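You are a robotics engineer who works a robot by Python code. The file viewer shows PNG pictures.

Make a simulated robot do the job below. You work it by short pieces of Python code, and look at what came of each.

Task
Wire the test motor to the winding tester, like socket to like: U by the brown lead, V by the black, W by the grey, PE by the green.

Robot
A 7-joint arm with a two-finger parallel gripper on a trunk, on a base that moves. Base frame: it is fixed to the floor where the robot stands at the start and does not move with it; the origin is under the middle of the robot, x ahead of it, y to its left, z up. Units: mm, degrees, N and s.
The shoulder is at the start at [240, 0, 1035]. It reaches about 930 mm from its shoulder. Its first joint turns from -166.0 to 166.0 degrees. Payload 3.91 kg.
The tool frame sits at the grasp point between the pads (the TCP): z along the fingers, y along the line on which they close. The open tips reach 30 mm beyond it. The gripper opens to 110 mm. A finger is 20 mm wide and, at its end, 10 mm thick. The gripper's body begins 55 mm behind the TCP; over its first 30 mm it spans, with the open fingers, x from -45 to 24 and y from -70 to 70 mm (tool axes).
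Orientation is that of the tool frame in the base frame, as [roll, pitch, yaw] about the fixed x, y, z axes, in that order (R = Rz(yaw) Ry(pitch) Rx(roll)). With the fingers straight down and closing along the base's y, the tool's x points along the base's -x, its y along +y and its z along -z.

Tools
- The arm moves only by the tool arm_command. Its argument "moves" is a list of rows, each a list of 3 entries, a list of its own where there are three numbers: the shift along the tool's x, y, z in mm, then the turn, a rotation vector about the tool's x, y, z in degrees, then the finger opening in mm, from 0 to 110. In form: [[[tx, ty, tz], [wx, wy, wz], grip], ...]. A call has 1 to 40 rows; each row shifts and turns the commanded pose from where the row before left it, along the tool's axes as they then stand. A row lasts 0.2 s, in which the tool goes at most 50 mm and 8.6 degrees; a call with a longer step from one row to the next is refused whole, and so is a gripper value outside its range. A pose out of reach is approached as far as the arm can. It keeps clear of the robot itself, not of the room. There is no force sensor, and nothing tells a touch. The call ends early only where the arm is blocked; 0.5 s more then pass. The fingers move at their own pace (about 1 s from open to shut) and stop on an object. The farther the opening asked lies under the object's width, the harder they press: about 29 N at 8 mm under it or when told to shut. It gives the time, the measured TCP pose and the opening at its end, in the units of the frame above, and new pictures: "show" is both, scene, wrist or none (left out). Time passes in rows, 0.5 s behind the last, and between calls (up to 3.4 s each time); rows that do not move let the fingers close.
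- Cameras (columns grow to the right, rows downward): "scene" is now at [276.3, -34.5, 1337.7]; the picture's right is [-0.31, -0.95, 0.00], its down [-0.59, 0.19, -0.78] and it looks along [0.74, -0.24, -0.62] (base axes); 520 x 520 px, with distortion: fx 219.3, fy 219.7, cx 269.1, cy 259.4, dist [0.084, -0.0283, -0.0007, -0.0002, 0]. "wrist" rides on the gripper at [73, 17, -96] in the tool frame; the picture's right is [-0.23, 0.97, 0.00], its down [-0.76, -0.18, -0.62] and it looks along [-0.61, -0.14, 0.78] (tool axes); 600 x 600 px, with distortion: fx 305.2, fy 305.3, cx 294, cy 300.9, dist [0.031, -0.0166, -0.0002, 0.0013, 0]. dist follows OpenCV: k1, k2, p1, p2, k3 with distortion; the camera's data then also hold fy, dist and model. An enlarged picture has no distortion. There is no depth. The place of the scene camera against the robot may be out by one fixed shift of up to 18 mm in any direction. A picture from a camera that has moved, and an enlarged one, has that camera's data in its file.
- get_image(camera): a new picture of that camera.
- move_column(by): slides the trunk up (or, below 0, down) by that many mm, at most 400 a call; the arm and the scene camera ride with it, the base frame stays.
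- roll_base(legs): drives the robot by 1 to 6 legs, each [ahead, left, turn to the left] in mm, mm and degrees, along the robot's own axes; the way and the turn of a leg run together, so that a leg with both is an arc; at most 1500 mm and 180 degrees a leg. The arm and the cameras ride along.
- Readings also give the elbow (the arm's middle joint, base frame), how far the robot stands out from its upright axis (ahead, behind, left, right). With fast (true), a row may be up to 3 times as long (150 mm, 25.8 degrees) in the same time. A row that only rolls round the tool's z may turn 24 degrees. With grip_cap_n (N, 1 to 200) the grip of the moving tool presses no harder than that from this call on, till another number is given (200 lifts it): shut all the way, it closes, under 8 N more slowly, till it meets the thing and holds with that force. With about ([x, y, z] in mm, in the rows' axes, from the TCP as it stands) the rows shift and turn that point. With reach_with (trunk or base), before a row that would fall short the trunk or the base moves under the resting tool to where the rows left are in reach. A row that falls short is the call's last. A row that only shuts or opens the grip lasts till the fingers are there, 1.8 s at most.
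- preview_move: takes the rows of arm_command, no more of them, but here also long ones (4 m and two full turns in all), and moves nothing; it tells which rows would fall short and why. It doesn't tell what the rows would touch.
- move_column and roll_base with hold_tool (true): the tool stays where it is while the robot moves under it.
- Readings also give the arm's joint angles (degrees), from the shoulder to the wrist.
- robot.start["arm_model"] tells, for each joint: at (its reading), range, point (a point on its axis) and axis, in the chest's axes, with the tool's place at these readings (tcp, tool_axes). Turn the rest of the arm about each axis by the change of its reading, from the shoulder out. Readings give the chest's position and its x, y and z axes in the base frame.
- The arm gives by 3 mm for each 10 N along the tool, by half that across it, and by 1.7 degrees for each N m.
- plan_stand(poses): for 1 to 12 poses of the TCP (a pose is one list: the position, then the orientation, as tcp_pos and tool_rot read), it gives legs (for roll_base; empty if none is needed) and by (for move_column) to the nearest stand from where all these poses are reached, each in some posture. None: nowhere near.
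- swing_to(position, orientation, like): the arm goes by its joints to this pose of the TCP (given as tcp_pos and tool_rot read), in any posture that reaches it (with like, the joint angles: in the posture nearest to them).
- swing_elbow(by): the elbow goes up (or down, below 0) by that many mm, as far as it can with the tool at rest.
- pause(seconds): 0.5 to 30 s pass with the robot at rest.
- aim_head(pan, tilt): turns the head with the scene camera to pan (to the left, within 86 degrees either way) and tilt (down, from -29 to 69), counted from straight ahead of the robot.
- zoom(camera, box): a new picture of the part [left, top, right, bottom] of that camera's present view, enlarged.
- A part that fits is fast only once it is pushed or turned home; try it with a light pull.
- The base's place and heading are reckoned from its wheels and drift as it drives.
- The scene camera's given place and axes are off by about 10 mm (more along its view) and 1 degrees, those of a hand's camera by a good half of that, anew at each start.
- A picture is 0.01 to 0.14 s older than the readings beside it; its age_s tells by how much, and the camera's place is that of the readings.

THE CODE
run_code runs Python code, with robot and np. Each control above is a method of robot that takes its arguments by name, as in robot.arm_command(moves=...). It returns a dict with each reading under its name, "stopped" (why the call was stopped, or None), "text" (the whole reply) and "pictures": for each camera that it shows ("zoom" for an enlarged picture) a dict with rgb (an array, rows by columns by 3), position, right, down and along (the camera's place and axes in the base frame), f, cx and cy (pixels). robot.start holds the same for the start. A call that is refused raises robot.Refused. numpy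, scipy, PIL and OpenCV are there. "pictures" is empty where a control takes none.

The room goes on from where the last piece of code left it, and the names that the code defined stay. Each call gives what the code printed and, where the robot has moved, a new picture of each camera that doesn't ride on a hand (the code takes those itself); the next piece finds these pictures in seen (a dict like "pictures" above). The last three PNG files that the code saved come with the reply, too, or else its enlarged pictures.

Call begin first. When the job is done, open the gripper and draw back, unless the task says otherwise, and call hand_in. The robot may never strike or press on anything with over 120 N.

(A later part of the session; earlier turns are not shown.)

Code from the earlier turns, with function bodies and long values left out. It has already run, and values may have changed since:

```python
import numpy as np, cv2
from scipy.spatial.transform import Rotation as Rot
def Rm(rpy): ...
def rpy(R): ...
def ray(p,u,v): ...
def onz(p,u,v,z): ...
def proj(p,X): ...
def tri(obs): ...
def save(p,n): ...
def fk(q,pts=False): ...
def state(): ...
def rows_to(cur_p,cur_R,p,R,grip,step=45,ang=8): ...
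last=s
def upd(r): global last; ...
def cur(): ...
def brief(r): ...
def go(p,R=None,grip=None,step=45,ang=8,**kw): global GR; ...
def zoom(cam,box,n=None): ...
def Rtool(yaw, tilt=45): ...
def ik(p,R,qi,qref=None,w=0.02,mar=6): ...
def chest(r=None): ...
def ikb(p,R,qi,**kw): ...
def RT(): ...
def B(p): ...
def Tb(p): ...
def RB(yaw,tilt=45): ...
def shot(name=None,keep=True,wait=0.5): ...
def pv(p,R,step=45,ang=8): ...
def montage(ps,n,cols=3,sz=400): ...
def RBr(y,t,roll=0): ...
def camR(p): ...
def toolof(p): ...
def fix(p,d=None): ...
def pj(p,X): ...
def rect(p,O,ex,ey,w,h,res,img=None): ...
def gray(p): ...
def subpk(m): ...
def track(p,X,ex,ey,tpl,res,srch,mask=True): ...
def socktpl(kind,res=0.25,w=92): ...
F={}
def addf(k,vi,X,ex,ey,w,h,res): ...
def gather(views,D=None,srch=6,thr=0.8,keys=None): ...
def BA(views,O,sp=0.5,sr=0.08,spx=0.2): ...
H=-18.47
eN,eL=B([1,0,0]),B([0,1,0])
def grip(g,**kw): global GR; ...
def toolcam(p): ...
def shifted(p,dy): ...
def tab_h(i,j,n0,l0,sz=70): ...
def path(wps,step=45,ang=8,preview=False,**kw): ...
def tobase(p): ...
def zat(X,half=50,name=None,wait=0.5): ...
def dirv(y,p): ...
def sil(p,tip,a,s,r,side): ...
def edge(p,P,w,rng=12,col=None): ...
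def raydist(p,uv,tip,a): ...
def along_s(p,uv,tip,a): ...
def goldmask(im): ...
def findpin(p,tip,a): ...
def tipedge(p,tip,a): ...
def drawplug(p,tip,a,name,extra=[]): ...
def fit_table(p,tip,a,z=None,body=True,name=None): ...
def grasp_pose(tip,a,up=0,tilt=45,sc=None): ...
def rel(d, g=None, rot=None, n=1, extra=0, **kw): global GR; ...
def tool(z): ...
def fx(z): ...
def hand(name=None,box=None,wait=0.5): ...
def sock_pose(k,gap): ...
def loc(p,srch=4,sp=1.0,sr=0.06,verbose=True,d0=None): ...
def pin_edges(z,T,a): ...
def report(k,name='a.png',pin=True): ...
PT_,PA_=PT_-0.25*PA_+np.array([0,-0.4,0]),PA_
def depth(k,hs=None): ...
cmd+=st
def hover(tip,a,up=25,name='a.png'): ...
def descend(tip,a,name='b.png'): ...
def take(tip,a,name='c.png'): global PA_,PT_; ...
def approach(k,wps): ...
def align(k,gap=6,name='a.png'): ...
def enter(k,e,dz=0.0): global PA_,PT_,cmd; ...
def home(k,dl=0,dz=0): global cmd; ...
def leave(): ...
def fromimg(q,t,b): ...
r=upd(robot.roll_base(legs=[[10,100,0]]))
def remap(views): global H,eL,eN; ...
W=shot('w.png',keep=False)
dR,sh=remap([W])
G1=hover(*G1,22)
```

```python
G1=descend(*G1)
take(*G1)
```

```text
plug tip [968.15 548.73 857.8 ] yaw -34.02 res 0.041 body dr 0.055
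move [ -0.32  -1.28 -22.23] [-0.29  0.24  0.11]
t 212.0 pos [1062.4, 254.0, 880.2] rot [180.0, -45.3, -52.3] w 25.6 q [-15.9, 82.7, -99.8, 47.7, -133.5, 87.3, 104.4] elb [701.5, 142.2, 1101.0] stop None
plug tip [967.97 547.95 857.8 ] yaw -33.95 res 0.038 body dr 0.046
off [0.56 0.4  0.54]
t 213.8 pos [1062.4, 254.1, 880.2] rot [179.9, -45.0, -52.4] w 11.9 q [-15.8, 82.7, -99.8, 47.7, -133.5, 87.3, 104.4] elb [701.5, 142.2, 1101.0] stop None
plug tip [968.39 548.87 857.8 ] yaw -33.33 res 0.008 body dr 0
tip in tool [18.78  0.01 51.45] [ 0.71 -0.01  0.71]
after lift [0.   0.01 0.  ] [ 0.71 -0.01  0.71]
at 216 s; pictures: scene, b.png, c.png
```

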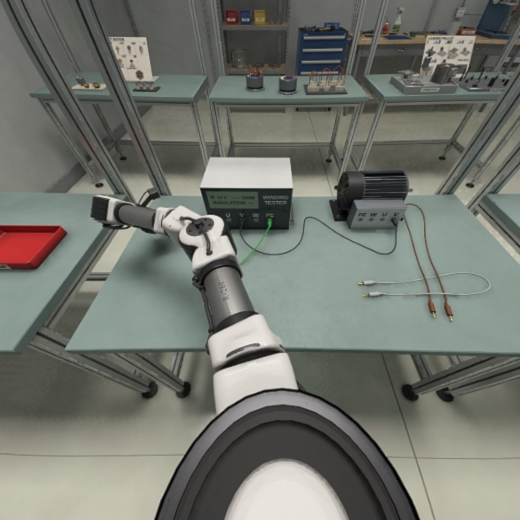

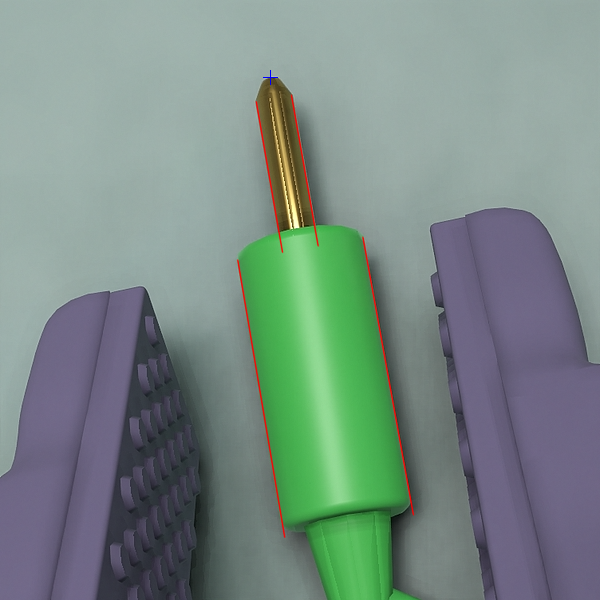

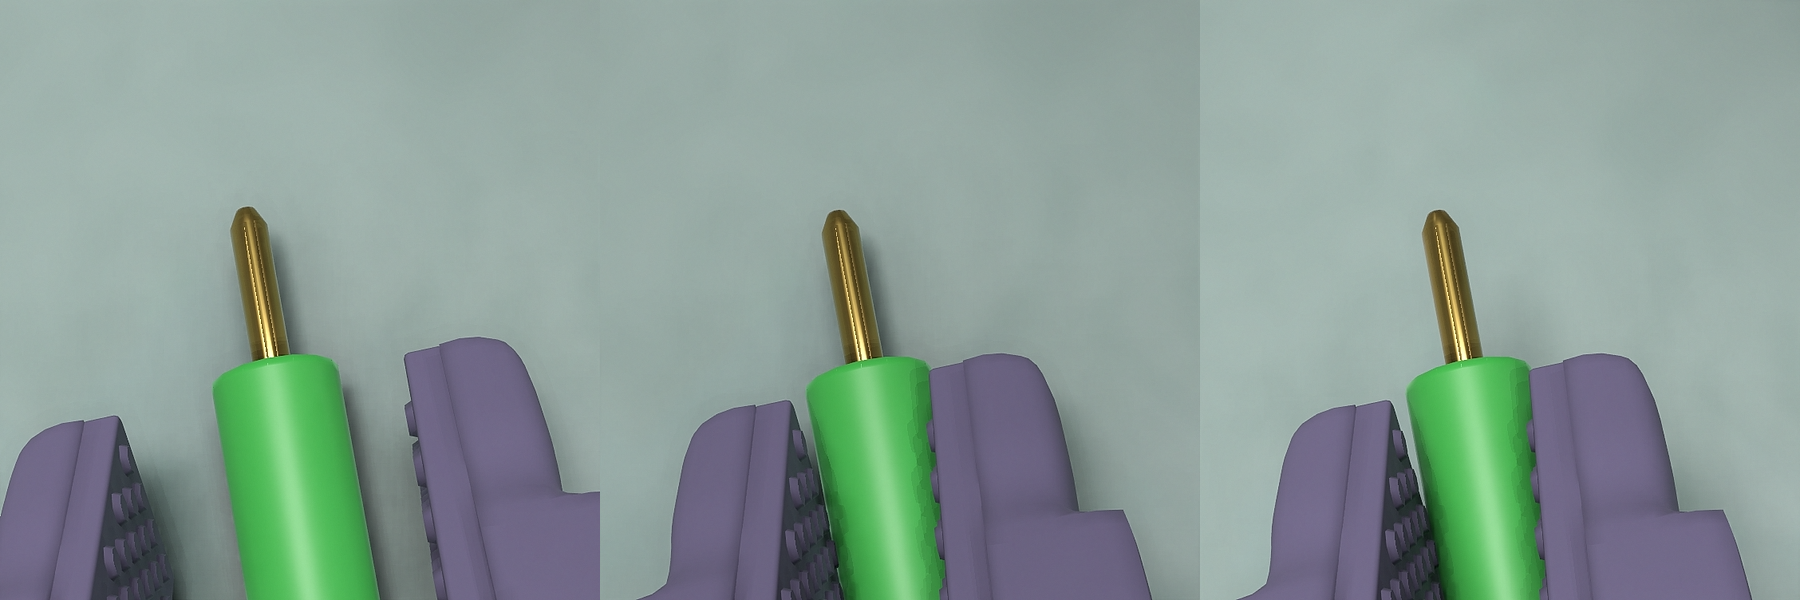

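```python
wp=[(B([880,560,965]),RB(-28)),(B([760,480,965]),RB(25)),(B([690,320,960]),RB(70)),(B([740,100,960]),RB(45)),(B([820,-70,960]),RB(5))]
t=path(wp,preview=True);print(t)
if 'every row' in t:
    path(wp[:3],step=25,ang=6);S=robot.get_image(camera='scene')['pictures']['scene'];save(S,'s.png')
    if approach('mPE',wp[3:]): e=align('mPE')
```

```text
every row is in reach
t 220.4 pos [755.7, 84.4, 960.6] rot [-179.9, -45.2, 51.3] w 11.9 q [70.7, 103.9, -103.5, 132.4, -72.6, 26.9, -21.1] elb [389.3, -228.1, 1223.7] stop None
every row is in reach
t 225.1 pos [802.3, -363.5, 923.6] rot [179.4, -45.0, -18.3] w 11.9 q [76.6, 104.2, -116.2, 92.7, -96.2, 20.7, 26.1] elb [347.0, -229.7, 1222.2] stop None
 loc n 6 rms 0.027 d [ 1.37 -0.21 -0.06  0.02 -0.01  0.02] sd [0.07 0.06 0.1 ]
 pin moved in hand (along,side) -0.3 0.2  tip-socket (n,l,z) [-28.33   2.02   0.51] yaw,pitch [ 0.18 -0.22]
 loc n 6 rms 0.075 d [ 0.24 -0.39 -0.99  0.03  0.01  0.06] sd [0.06 0.05 0.09]
 pin moved in hand (along,side) -0.29 0.19  tip-socket (n,l,z) [-6.02 -0.14 -0.4 ] yaw,pitch [ 0.29 -0.12]
at 227 s; pictures: scene, s.png, a.png, w.png
```

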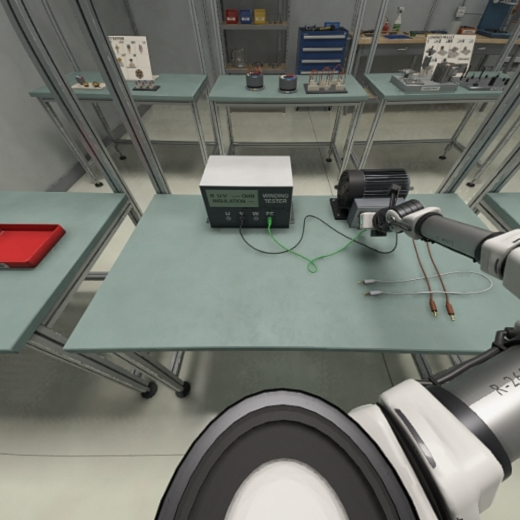

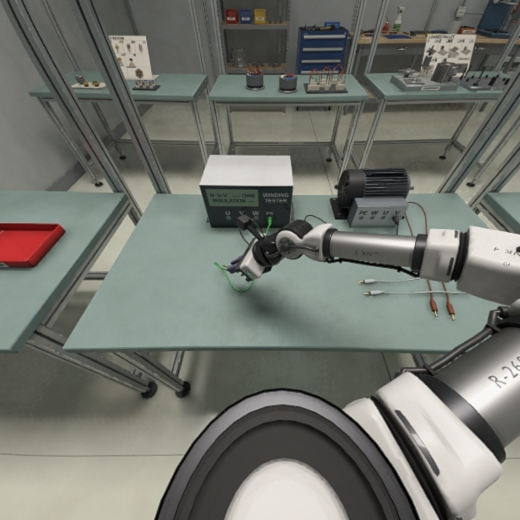

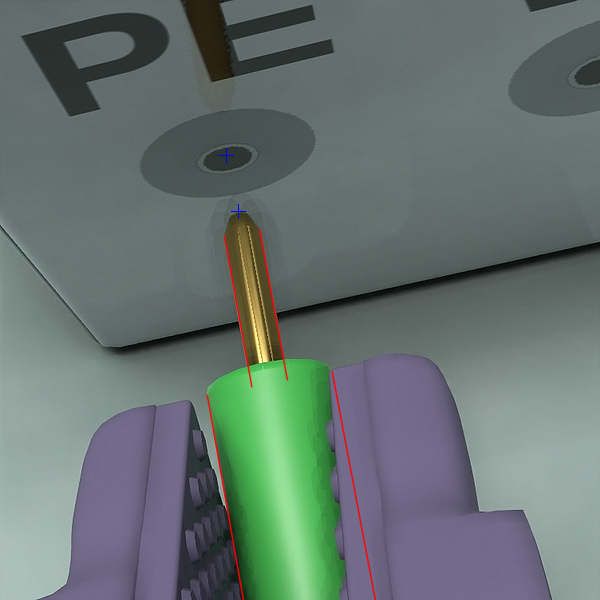

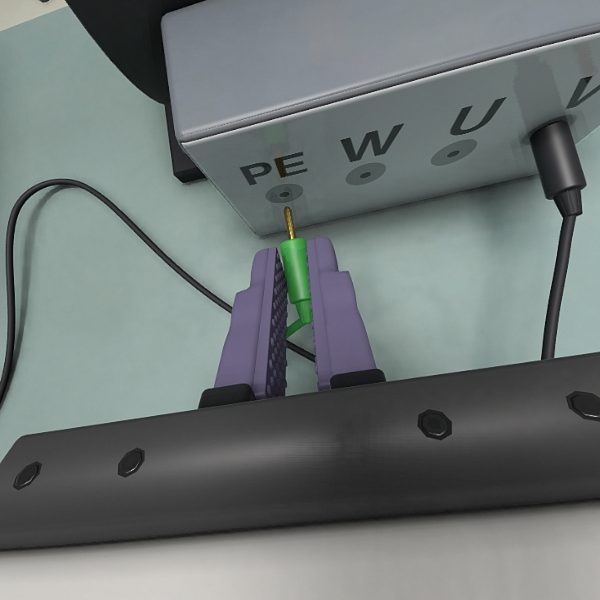

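```python
e=enter('mPE',e,dz=0.2)
```

```text
mouth [-2.16 -0.1   0.46]
1.5 [ 1.61 -0.26  0.33]
5 [ 4.97 -0.16  0.78]
at 232 s; pictures: scene, a.png
```

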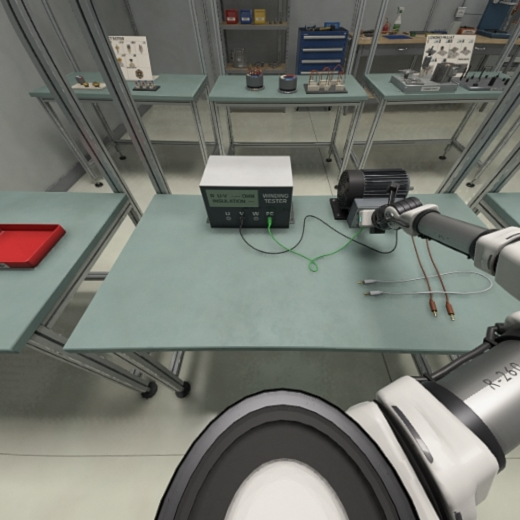

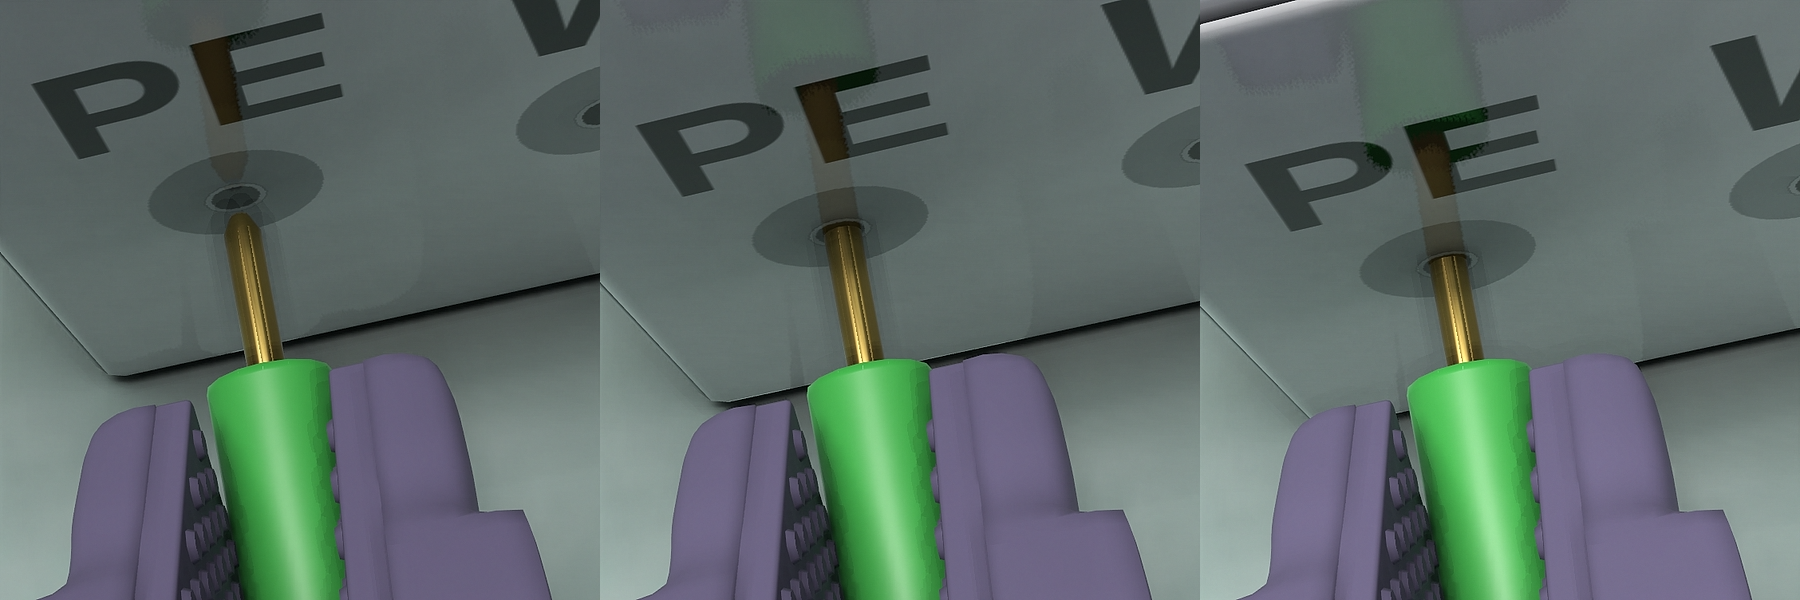

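```python
ok=home('mPE',0,0.1);print(ok)
if ok: leave()
```

```text
12 [10.76 -0.12  0.79]
17 [13.38 -0.28  0.47] None 11.9
20 [16.19 -0.29  0.41] None 11.9
Traceback (most recent call last):
  File "code31", line 4, in depth
    h=hand();t,R,d=loc(h['full'],verbose=False);e=Tb(t+R@PT_-F[k][0])
                   ~~~^^^^^^^^^^^^^^^^^^^^^^^^^
  File "code29", line 14, in loc
    s=least_squares(res,d,loss='soft_l1',f_scale=2);d=s.x
  File "code29", line 13, in res
    def res(x): return np.r_[((pj(fix(p,x),X)-U)/0.1).ravel(),(x-dp)/np.array([sp]*3+[sr]*3)]
                               ~~^^^^^^^^^^^^
  File "code15", line 17, in pj
    X=np.asarray(X,float);c=(X-p['position'])@camR(p)
                             ~^~~~~~~~~~~~~~
ValueError: operands could not be broadcast together with shapes (0,) (3,)
at 237 s; pictures: scene, 568_zoom.png, 572_zoom.png, 576_zoom.png
```

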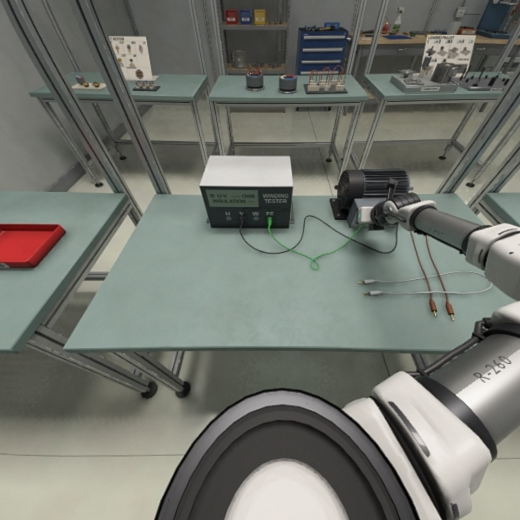

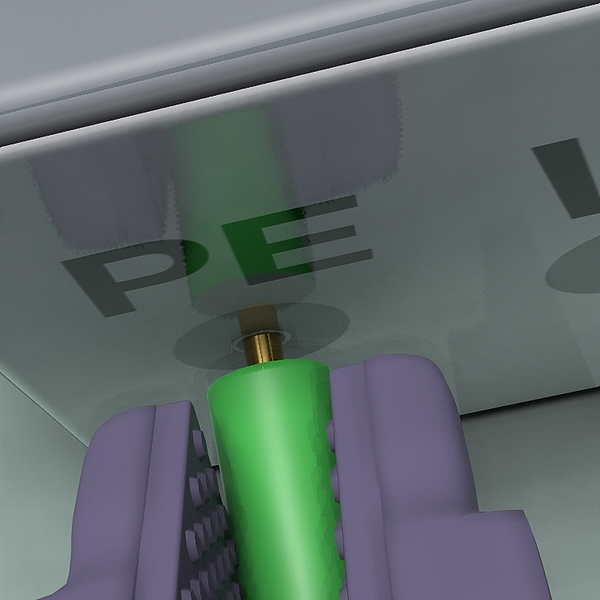

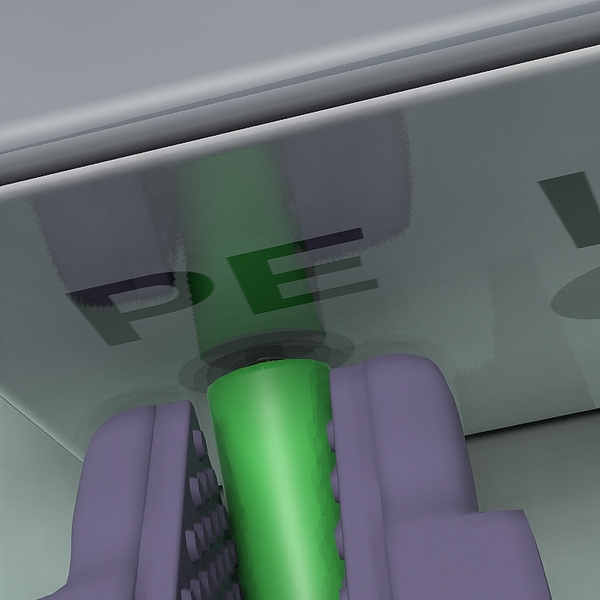

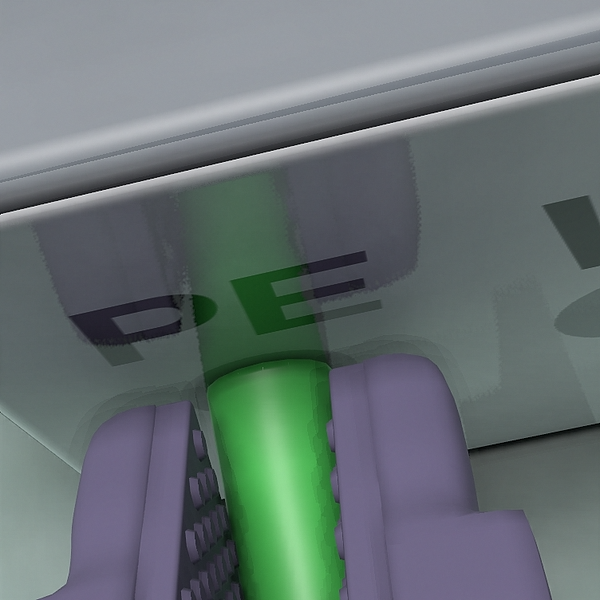

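```python
def depth(k,hs=None):
    h=hand()
    t,R,d=loc(h['full'],srch=9,verbose=False,d0=np.r_[(h['tcp']-toolof(h['full'])[0])/2,0,0,0]);e=Tb(t+R@PT_-F[k][0])
    if hs is not None: hs.append(h)
    return e
hs=[];print(cmd,depth('mPE',hs))
rel(B([1.5,0,0]),n=2);cmd+=1.5;e=depth('mPE',hs);print(cmd,e)
d=e[0];rel(B([d-1.2-cmd,0,0]),n=3);cmd=d-1.2;e=depth('mPE',hs);print('pull',cmd,e)
rel(B([1.2,0,0]));montage(hs,'a.png',3,600)
if d>17 and e[0]>d-0.3: leave()
```

```text
22 [18.11 -0.25  0.4 ]
23.5 [18.2  -0.27  0.23]
pull 17.00290998737691 [18.18 -0.23  0.35]
t 243.9 pos [784.1, -360.5, 1008.1] rot [179.4, -45.1, -18.3] w 25.8 q [83.0, 110.1, -107.1, 97.3, -85.3, 27.5, 18.5] elb [311.4, -219.6, 1258.1] stop None
at 244 s; pictures: scene, a.png, b.png
```

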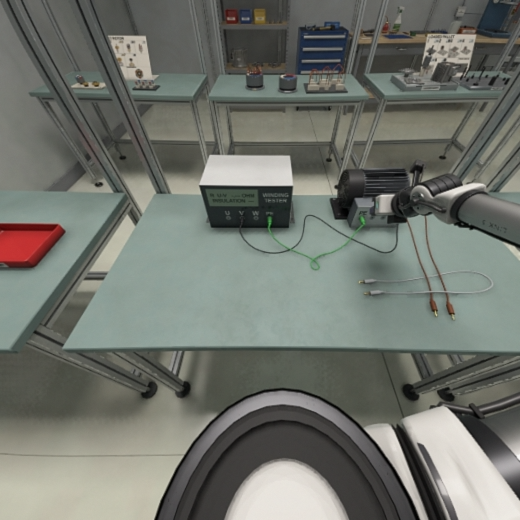

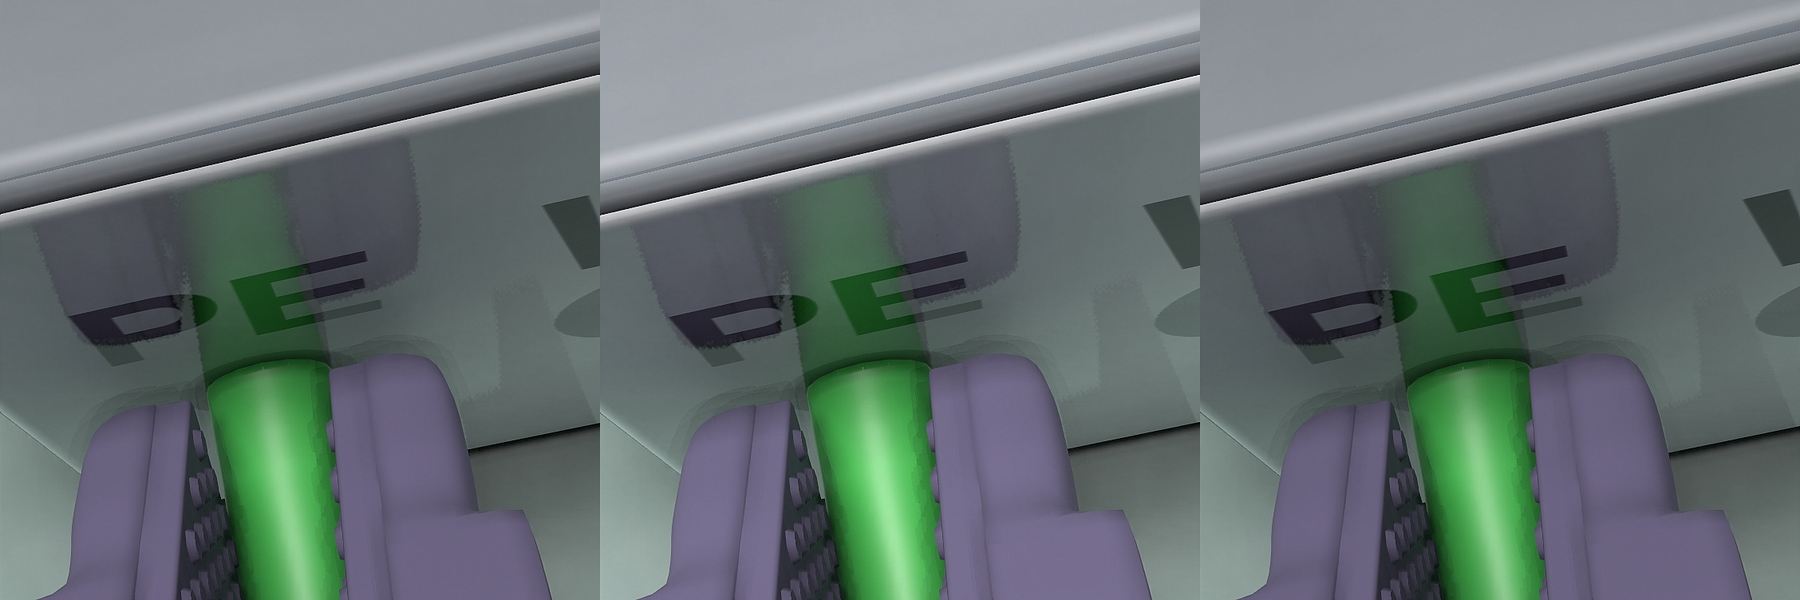

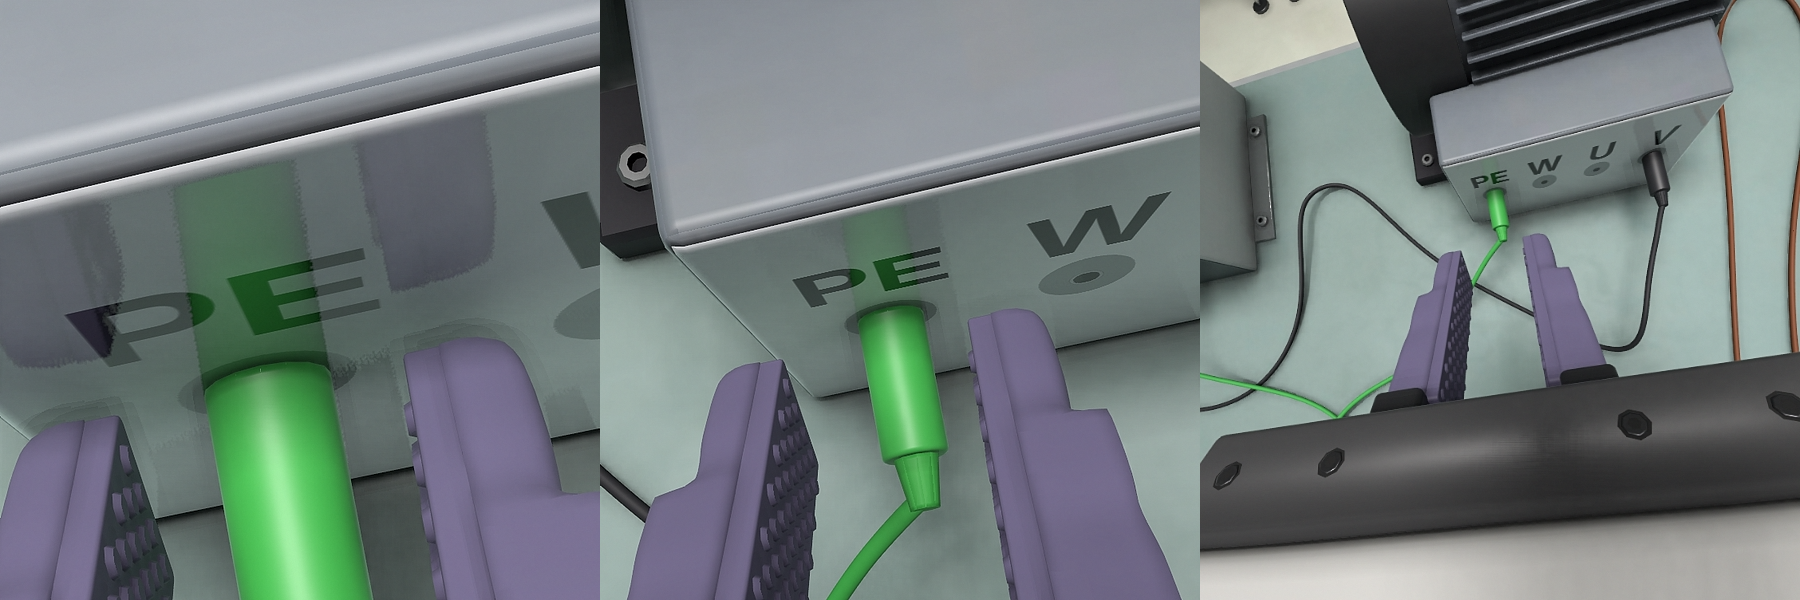

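```python
path([(B([790,60,1040]),RB(20)),(B([780,260,1050]),RB(20))])
S=robot.get_image(camera='scene')['pictures']['scene']
r=upd(robot.aim_head(pan=-45,tilt=45));save(r['pictures']['scene'],'a.png');Sa=r['pictures']['scene']
path([(B([780,430,1050]),RB(20))])
r=upd(robot.aim_head(pan=-80,tilt=55));save(r['pictures']['scene'],'b.png')
r=upd(robot.aim_head(pan=-45,tilt=45));Sa=r['pictures']['scene']
```

```text
t 246.7 pos [824.6, 1.3, 1053.3] rot [-179.9, -45.0, 1.2] w 25.8 q [69.3, 106.6, -87.9, 131.3, -113.5, 50.4, 58.2] elb [395.3, -220.2, 1245.1] stop None
t 249.5 pos [875.0, 160.6, 1050.1] rot [-179.9, -44.9, 1.2] w 25.8 q [40.4, 106.9, -90.2, 126.1, -121.1, 65.3, 79.1] elb [554.7, -154.3, 1247.4] stop None
at 252 s; pictures: scene, a.png, b.png
```

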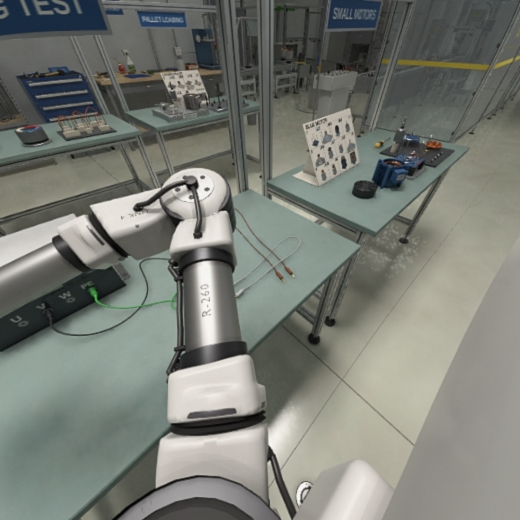

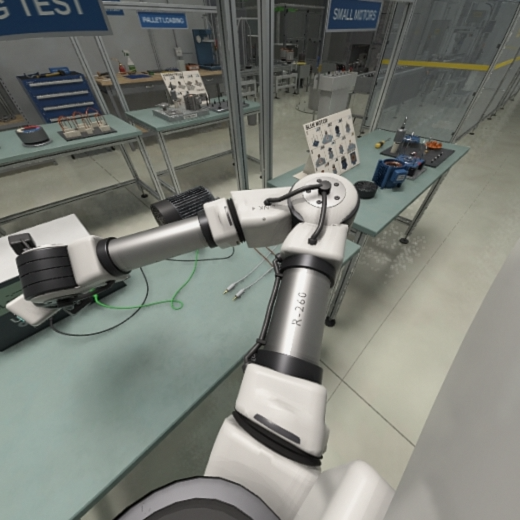

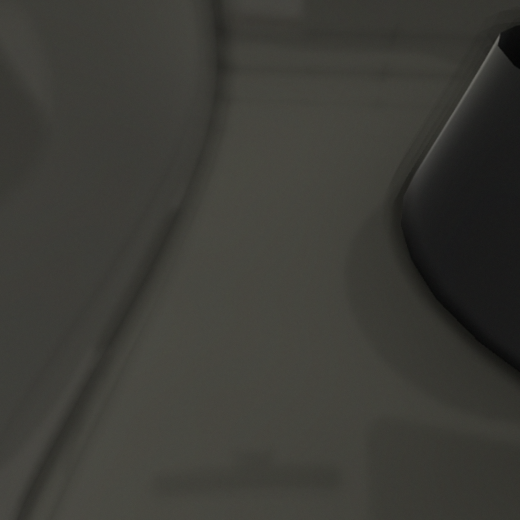

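```python
for nm,(u,v,z) in dict(fr=(360,246,851),br=(252,191,851),nfl=(375,231,851),board=(318,186,851),leg=(315,338,0),leg2=(330,320,0),post=(238,192,851),br1=(282,281,857),br2=(295,277,857),gloop=(299,240,853)).items(): print(nm,Tb(onz(Sa,u,v,z)))
print(Tb(last['chest position']))
cz=last['chest position'][2]
def iktab(bn,bl,tipnl,yaw,qi,up=0):
    R=Rtool(yaw);f=dirv(yaw,0);p=np.array([tipnl[0],tipnl[1],880+up])-50*f-np.array([bn+140,bl,cz])
    q,e=ik(p,R,np.array(qi,float));T,P=fk(q,True);return q.round(0),round(e,1),(P[3]+[bn+140,bl,cz]).round(0)
qi=[50,85,-100,110,-55,85,-95]
for bl in (-150,-250,-330):
    print('base',bl)
    for nm,t,y in [('gy2',(665,-50),90),('park',(600,-420),90),('park2',(620,-460),45),('br1',(590,-220),165),('br2',(580,-260),165)]:
        print(nm,*iktab(50,bl,t,y,qi))
    print('mU',*iktab(50,bl,(972,-170),0,[40,90,-100,110,-135,70,80],45))
```

```text
fr [ 506.87 -569.39  851.  ]
br [1142.88 -564.7   851.  ]
nfl [ 511.25 -699.58  851.  ]
board [ 923.7  -860.23  851.  ]
leg [ 560.74 -552.83    0.  ]
leg2 [ 565.59 -738.23    0.  ]
post [1187.17 -503.81  851.  ]
br1 [ 599.45 -215.48  857.  ]
br2 [ 579.89 -260.31  857.  ]
gloop [ 699.49 -426.89  853.  ]
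[ 189.71  225.27 1144.9 ]
base -150
gy2 [  76.   85. -107.  123.  -65.   48.  -59.] 0.0 [ 410. -489. 1105.]
park [ 100.   85. -102.   87.  -51.   89. -107.] 0.0 [ 264. -509. 1105.]
park2 [ 118.   87. -105.  103.  -52.   58.  -77.] 0.0 [ 151. -483. 1116.]
br1 [  63.   87. -105.  100.  -60.  104. -128.] 0.0 [ 482. -456. 1119.]
br2 [  67.   89. -106.  100.  -61.  105. -132.] 0.0 [ 459. -469. 1126.]
mU [  54.   91. -102.  105. -135.   55.   69.] 0.0 [ 528. -422. 1142.]
base -250
gy2 [  64.   77. -104.  125.  -83.   48.  -38.] 0.0 [ 473. -550. 1057.]
park [ 102.   86. -104.  105.  -52.   78.  -96.] 0.0 [ 248. -608. 1109.]
park2 [ 119.   93. -111.  121.  -55.   43.  -68.] 0.0 [ 143. -580. 1149.]
br1 [  54.   85. -104.  103.  -58.   98. -116.] 0.0 [ 528. -519. 1104.]
br2 [  59.   86. -105.  104.  -59.  100. -120.] 0.0 [ 503. -541. 1111.]
mU [  42.   89. -100.  104. -138.   63.   77.] 0.0 [ 580. -466. 1134.]
base -330
gy2 [ 54.  66. -97. 124. -97.  56. -24.] 0.0 [ 512. -571.  992.]
park [ 101.   87. -107.  117.  -54.   68.  -87.] 0.0 [ 257. -689. 1113.]
park2 [ 113.  104. -119.  133.  -54.   25.  -62.] 0.0 [ 181. -668. 1213.]
br1 [  45.   83. -102.  102.  -56.   94. -108.] 0.0 [ 568. -556. 1095.]
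br2 [  51.   84. -103.  105.  -57.   95. -111.] 0.0 [ 543. -584. 1099.]
mU [  31.   89. -100.  100. -138.   68.   81.] 0.0 [ 615. -488. 1130.]
at 252 s; pictures: none, as the robot has not moved
```

```python
upd(robot.aim_head(pan=0,tilt=50))
r=upd(robot.roll_base(legs=[[0,-445,0]]));print(r['text'])
W1=shot('w.png',keep=False)
path([(B([800,-130,1020]),RB(0,50))]);W2=shot('a.png',keep=False)
dR,sh=remap([W2])
loc(W1,srch=8)
```

```text
t: 257.9
tcp_pos: [735.2, -265.9, 1050.9]
tool_rot: [-179.9, -45.1, 1.8]
gripper_width: 25.8
joint angles: [40.7, 106.8, -90.1, 126.2, -121.0, 64.8, 78.5]
elbow: [415.5, -584.2, 1247.7]
trunk travel left (down, up): [-660.0, 22.0]
robot x, y, heading: [-22.0, -233.0, -18.3]
stands out: [764.0, 340.0, 340.0, 340.0]
chest position: [111.0, -274.6, 1145.7]
chest axes: [[0.9507, -0.3102, 0.0], [0.3102, 0.9507, -0.0005], [0.0002, 0.0005, 1.0]]
head pan, tilt: [0.0, 50.0]
t 259.4 pos [719.4, -374.4, 1020.9] rot [179.8, -49.9, -18.0] w 25.8 q [49.7, 104.3, -95.3, 130.6, -133.9, 73.7, 93.6] elb [369.4, -616.6, 1233.8] stop None
 loc n 6 rms 0.039 d [ 0.79  4.02 -0.04 -0.08  0.01 -0.14] sd [0.58 0.78 0.59]
rot [ 0.08 -0.01  0.14] shift at hand [array([-0.54, -3.65,  0.  ])]
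-18.250050600325743 [955.02 377.75 901.52] [ 954.93 -213.98  900.07]
 loc n 11 rms 0.095 d [ 0.77 -0.4  -0.19  0.05 -0.04  0.04] sd [0.1  0.18 0.16]
at 260 s; pictures: scene, w.png, a.png
```

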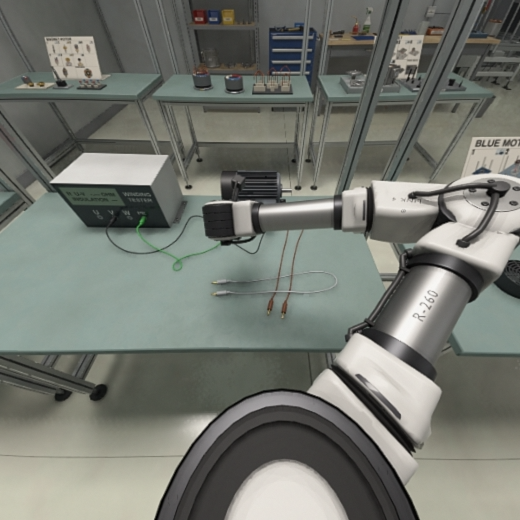

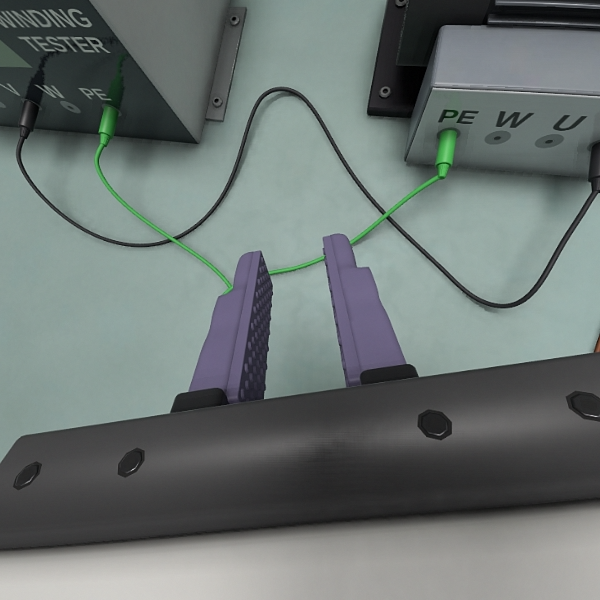

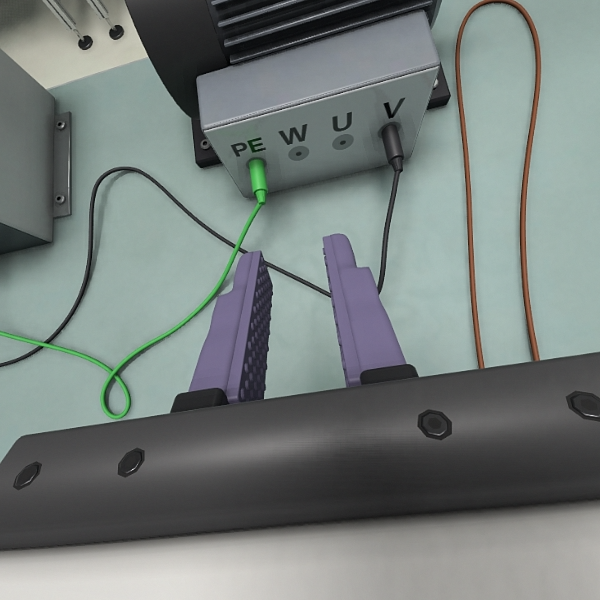

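```python
grip(110)
path([(B([740,-170,1020]),RB(45)),(B([690,-200,990]),RB(90))])
W=shot('w.png',keep=False);z=zat(B([660,-245,855]),75,'a.png',wait=0)
```

```text
t 264.0 pos [592.4, -407.5, 988.5] rot [179.6, -45.3, 72.0] w 110.0 q [77.6, 86.6, -89.9, 121.1, -57.4, 61.9, -55.0] elb [206.2, -668.2, 1123.0] stop None
at 264 s; pictures: scene, w.png, a.png
```

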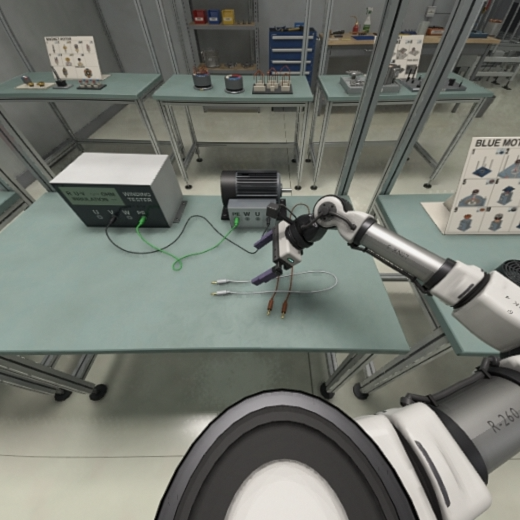

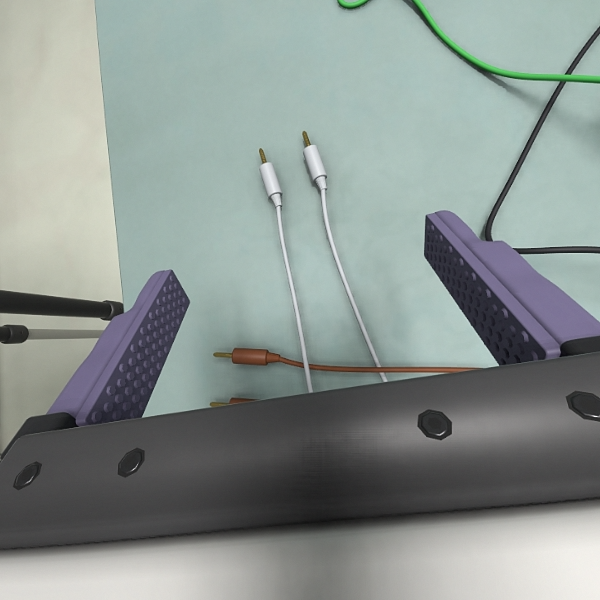

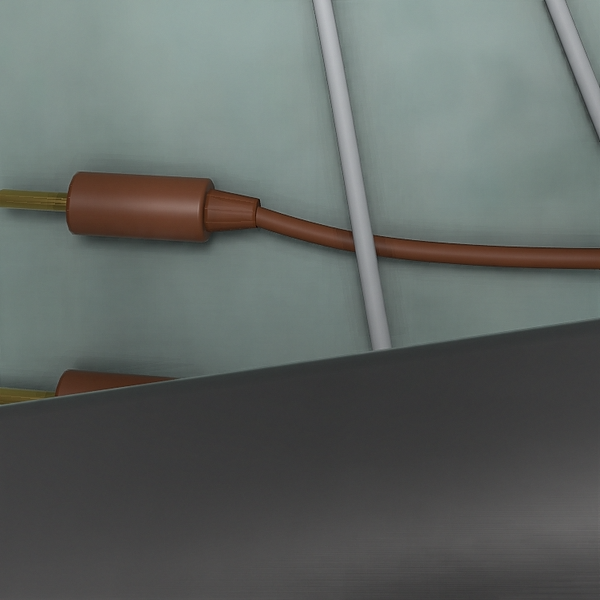

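```python
PZ0=856.6;TZ=850.2
Y2=fromimg(fx(W),(261,148),(279,206));Y1=fromimg(fx(W),(305,131),(323,189))
B1=fromimg(fx(W),(213,355),(280,358))
grip(26)
path([grasp_pose(*Y2,70)],step=35)
Y2=hover(*Y2,22)
```

```text
[667.51 -43.76 856.6 ] 97.16301481184232
[707.79 -38.86 856.6 ] 96.02900400549504
[ 598.38 -214.28  856.6 ] 168.28967027642435
t 266.8 pos [610.3, -299.4, 948.7] rot [-179.7, -44.7, 78.6] w 25.7 q [63.5, 85.7, -95.7, 123.4, -65.1, 53.7, -47.8] elb [292.6, -653.1, 1113.3] stop None
t 267.7 pos [610.5, -299.0, 902.2] rot [179.8, -45.2, 79.1] w 25.7 q [63.5, 82.1, -101.4, 121.8, -69.2, 51.1, -51.0] elb [293.1, -652.6, 1088.8] stop None
plug tip [666.84 -44.07 856.6 ] yaw 97.67 res 0.044 body dr 0.071
at 268 s; pictures: scene, a.png
```

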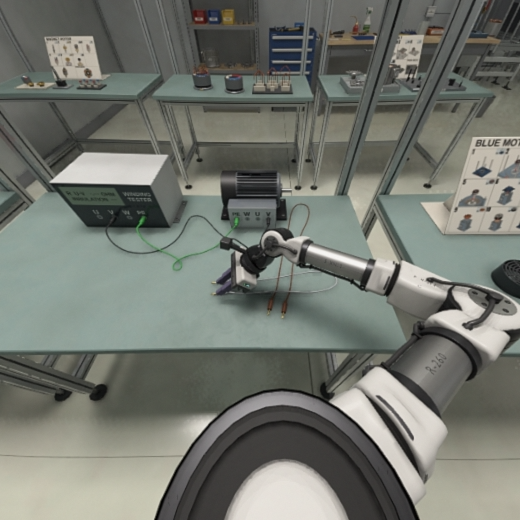

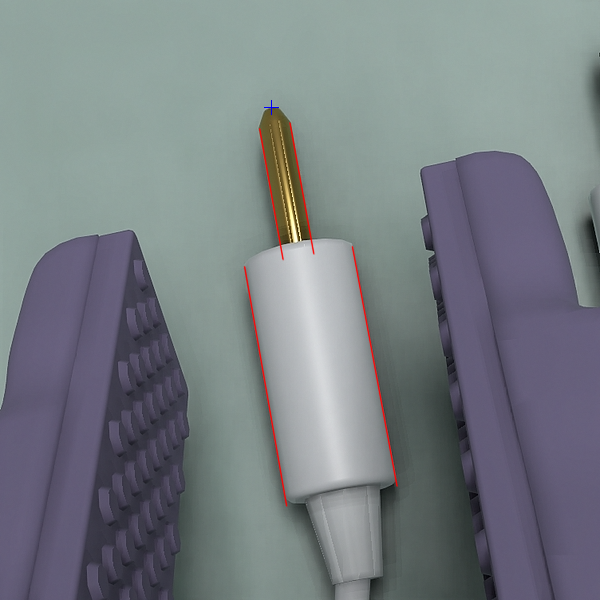

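```python
PZ0=857.3;TZ=850.9
Y2=descend(*Y2)
take(*Y2)
park=(B([1020,-485,PZ0]),B([1,0,0]))
wp=[(B([672,-130,990]),RB(95)),(B([660,-300,1070]),RB(75)),(B([700,-470,1080]),RB(45)),(B([840,-490,1000]),RB(10)),grasp_pose(*park,30)]
print(path(wp,preview=True))
```

```text
plug tip [666.9  -44.34 857.3 ] yaw 97.67 res 0.034 body dr 0.04
move [ -1.74  -0.46 -22.43] [-0.08  0.13  0.45]
t 269.9 pos [608.7, -300.6, 879.6] rot [179.8, -45.1, 79.6] w 25.7 q [63.6, 80.5, -103.9, 120.7, -70.7, 50.4, -53.0] elb [290.0, -653.5, 1075.1] stop None
plug tip [666.19 -45.1  857.3 ] yaw 97.65 res 0.036 body dr 0.044
off [-0.6  -0.26  0.11]
t 271.6 pos [608.5, -300.4, 879.7] rot [179.8, -45.1, 79.6] w 11.8 q [63.6, 80.5, -103.9, 120.8, -70.7, 50.4, -52.9] elb [290.0, -653.5, 1075.1] stop None
plug tip [665.65 -45.06 857.3 ] yaw 97.65 res 0.009 body dr 0
tip in tool [19.69  0.45 51.52] [0.71 0.   0.71]
after lift [-0. -0. -0.] [0.71 0.   0.71]
every row is in reach
at 274 s; pictures: scene, b.png, c.png
```

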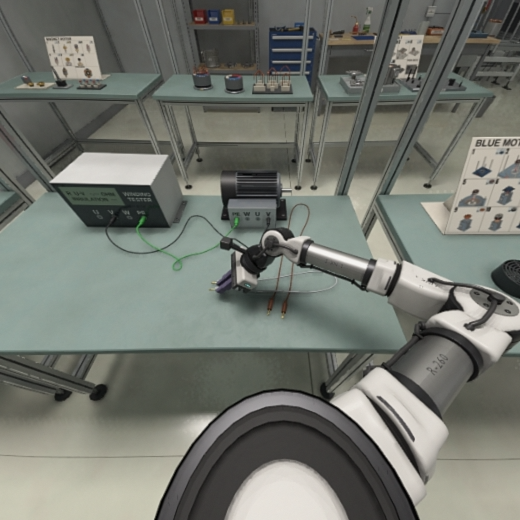

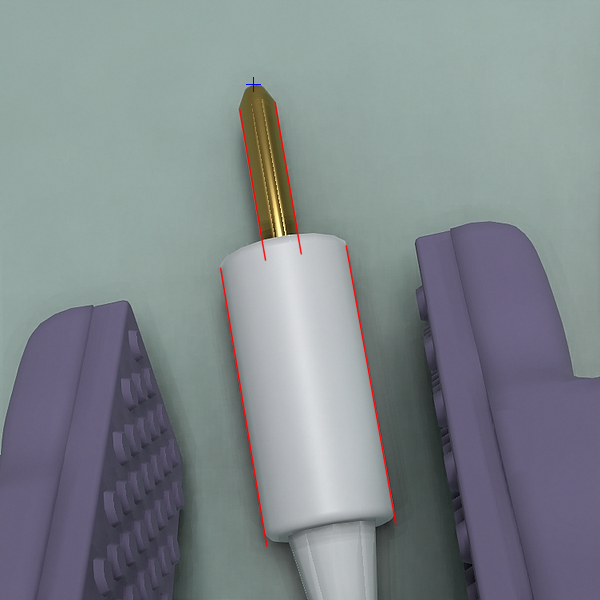

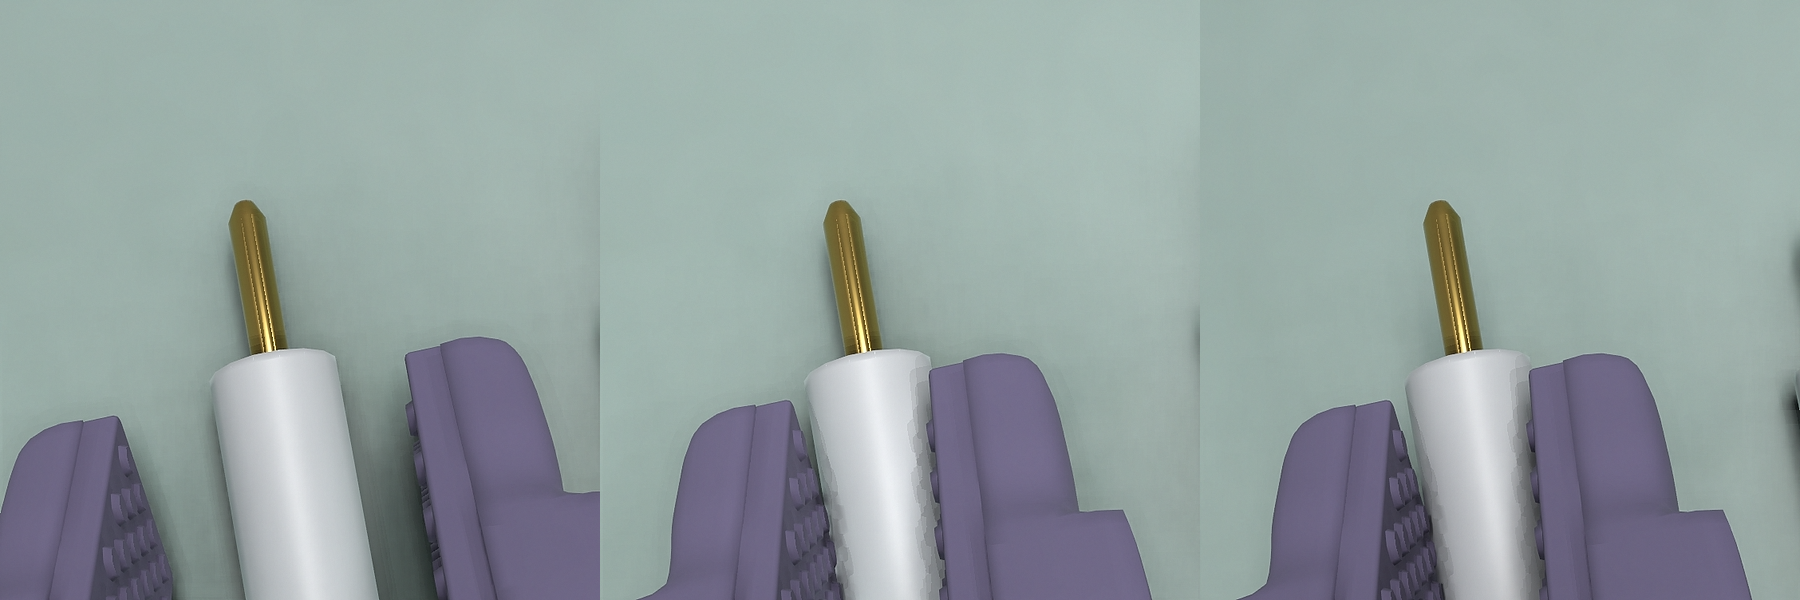

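```python
path(wp[:3],step=25,ang=6)
zoom('scene',[220,170,420,370],'a.png')
path(wp[3:],step=25,ang=6)
zoom('scene',[220,170,420,370],'b.png');shot('w.png',keep=False)
```

```text
t 277.8 pos [518.2, -665.6, 1081.9] rot [-179.9, -44.9, 26.7] w 11.8 q [103.8, 93.4, -80.3, 110.4, -54.5, 62.8, -42.6] elb [45.7, -632.0, 1174.3] stop None
t 281.4 pos [767.6, -763.6, 908.4] rot [179.9, -45.1, -18.3] w 11.8 q [62.8, 96.8, -112.8, 79.7, -100.8, 26.5, 29.8] elb [295.1, -659.4, 1173.2] stop None
at 282 s; pictures: scene, a.png, b.png, w.png
```

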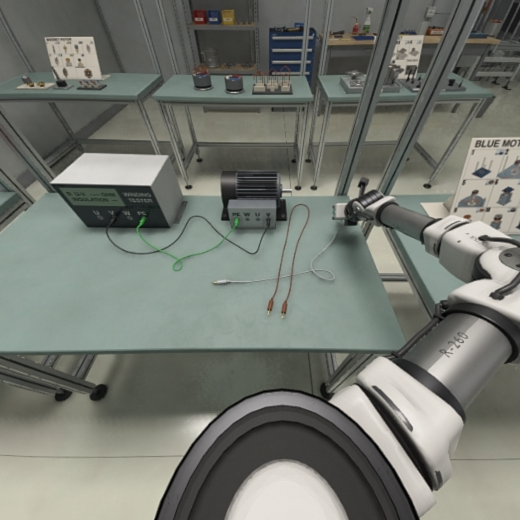

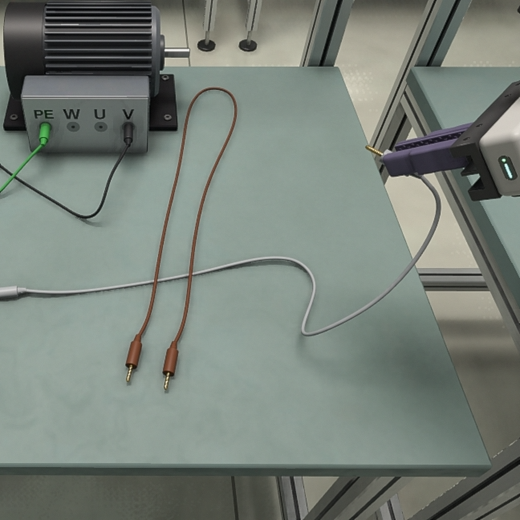

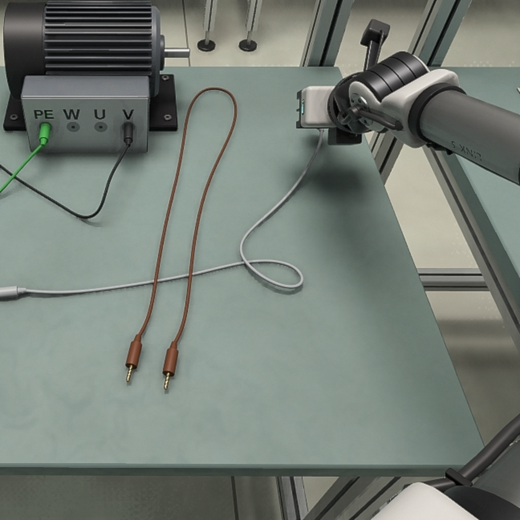

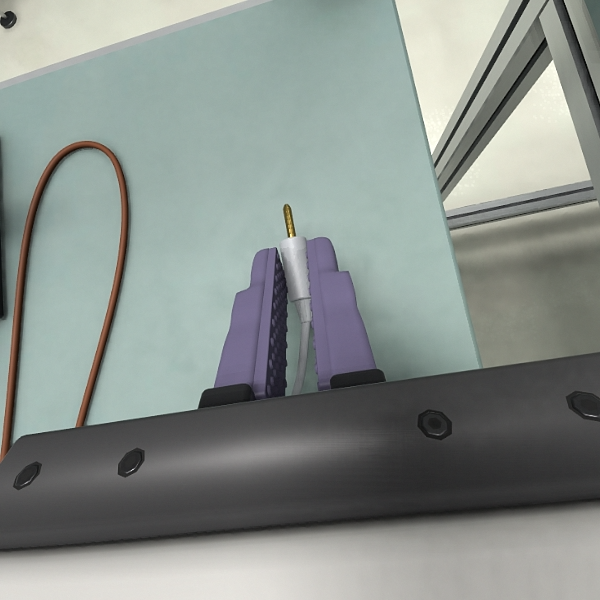

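```python
park=(B([1015,-462,PZ0]),B([1,0,0]))
go(*grasp_pose(*park,12),step=20)
z=hand();t,Rt=tool(z);p,R=grasp_pose(*park,0.2);r=rel(p-t,n=3);brief(r)
grip(28);h=hand('a.png');rel([0,0,40],n=3);rel(B([-30,0,80]),n=3)
W=shot('w.png',keep=False)
```

```text
t 282.7 pos [771.8, -741.1, 894.1] rot [179.9, -45.1, -18.3] w 11.8 q [61.6, 97.6, -114.9, 82.6, -107.2, 25.7, 38.7] elb [298.2, -652.9, 1176.4] stop None
t 284.0 pos [771.6, -741.6, 880.8] rot [179.9, -45.2, -18.3] w 11.8 q [61.3, 96.1, -115.3, 81.9, -109.1, 25.1, 39.5] elb [304.6, -654.7, 1164.7] stop None
at 288 s; pictures: scene, a.png, w.png
```

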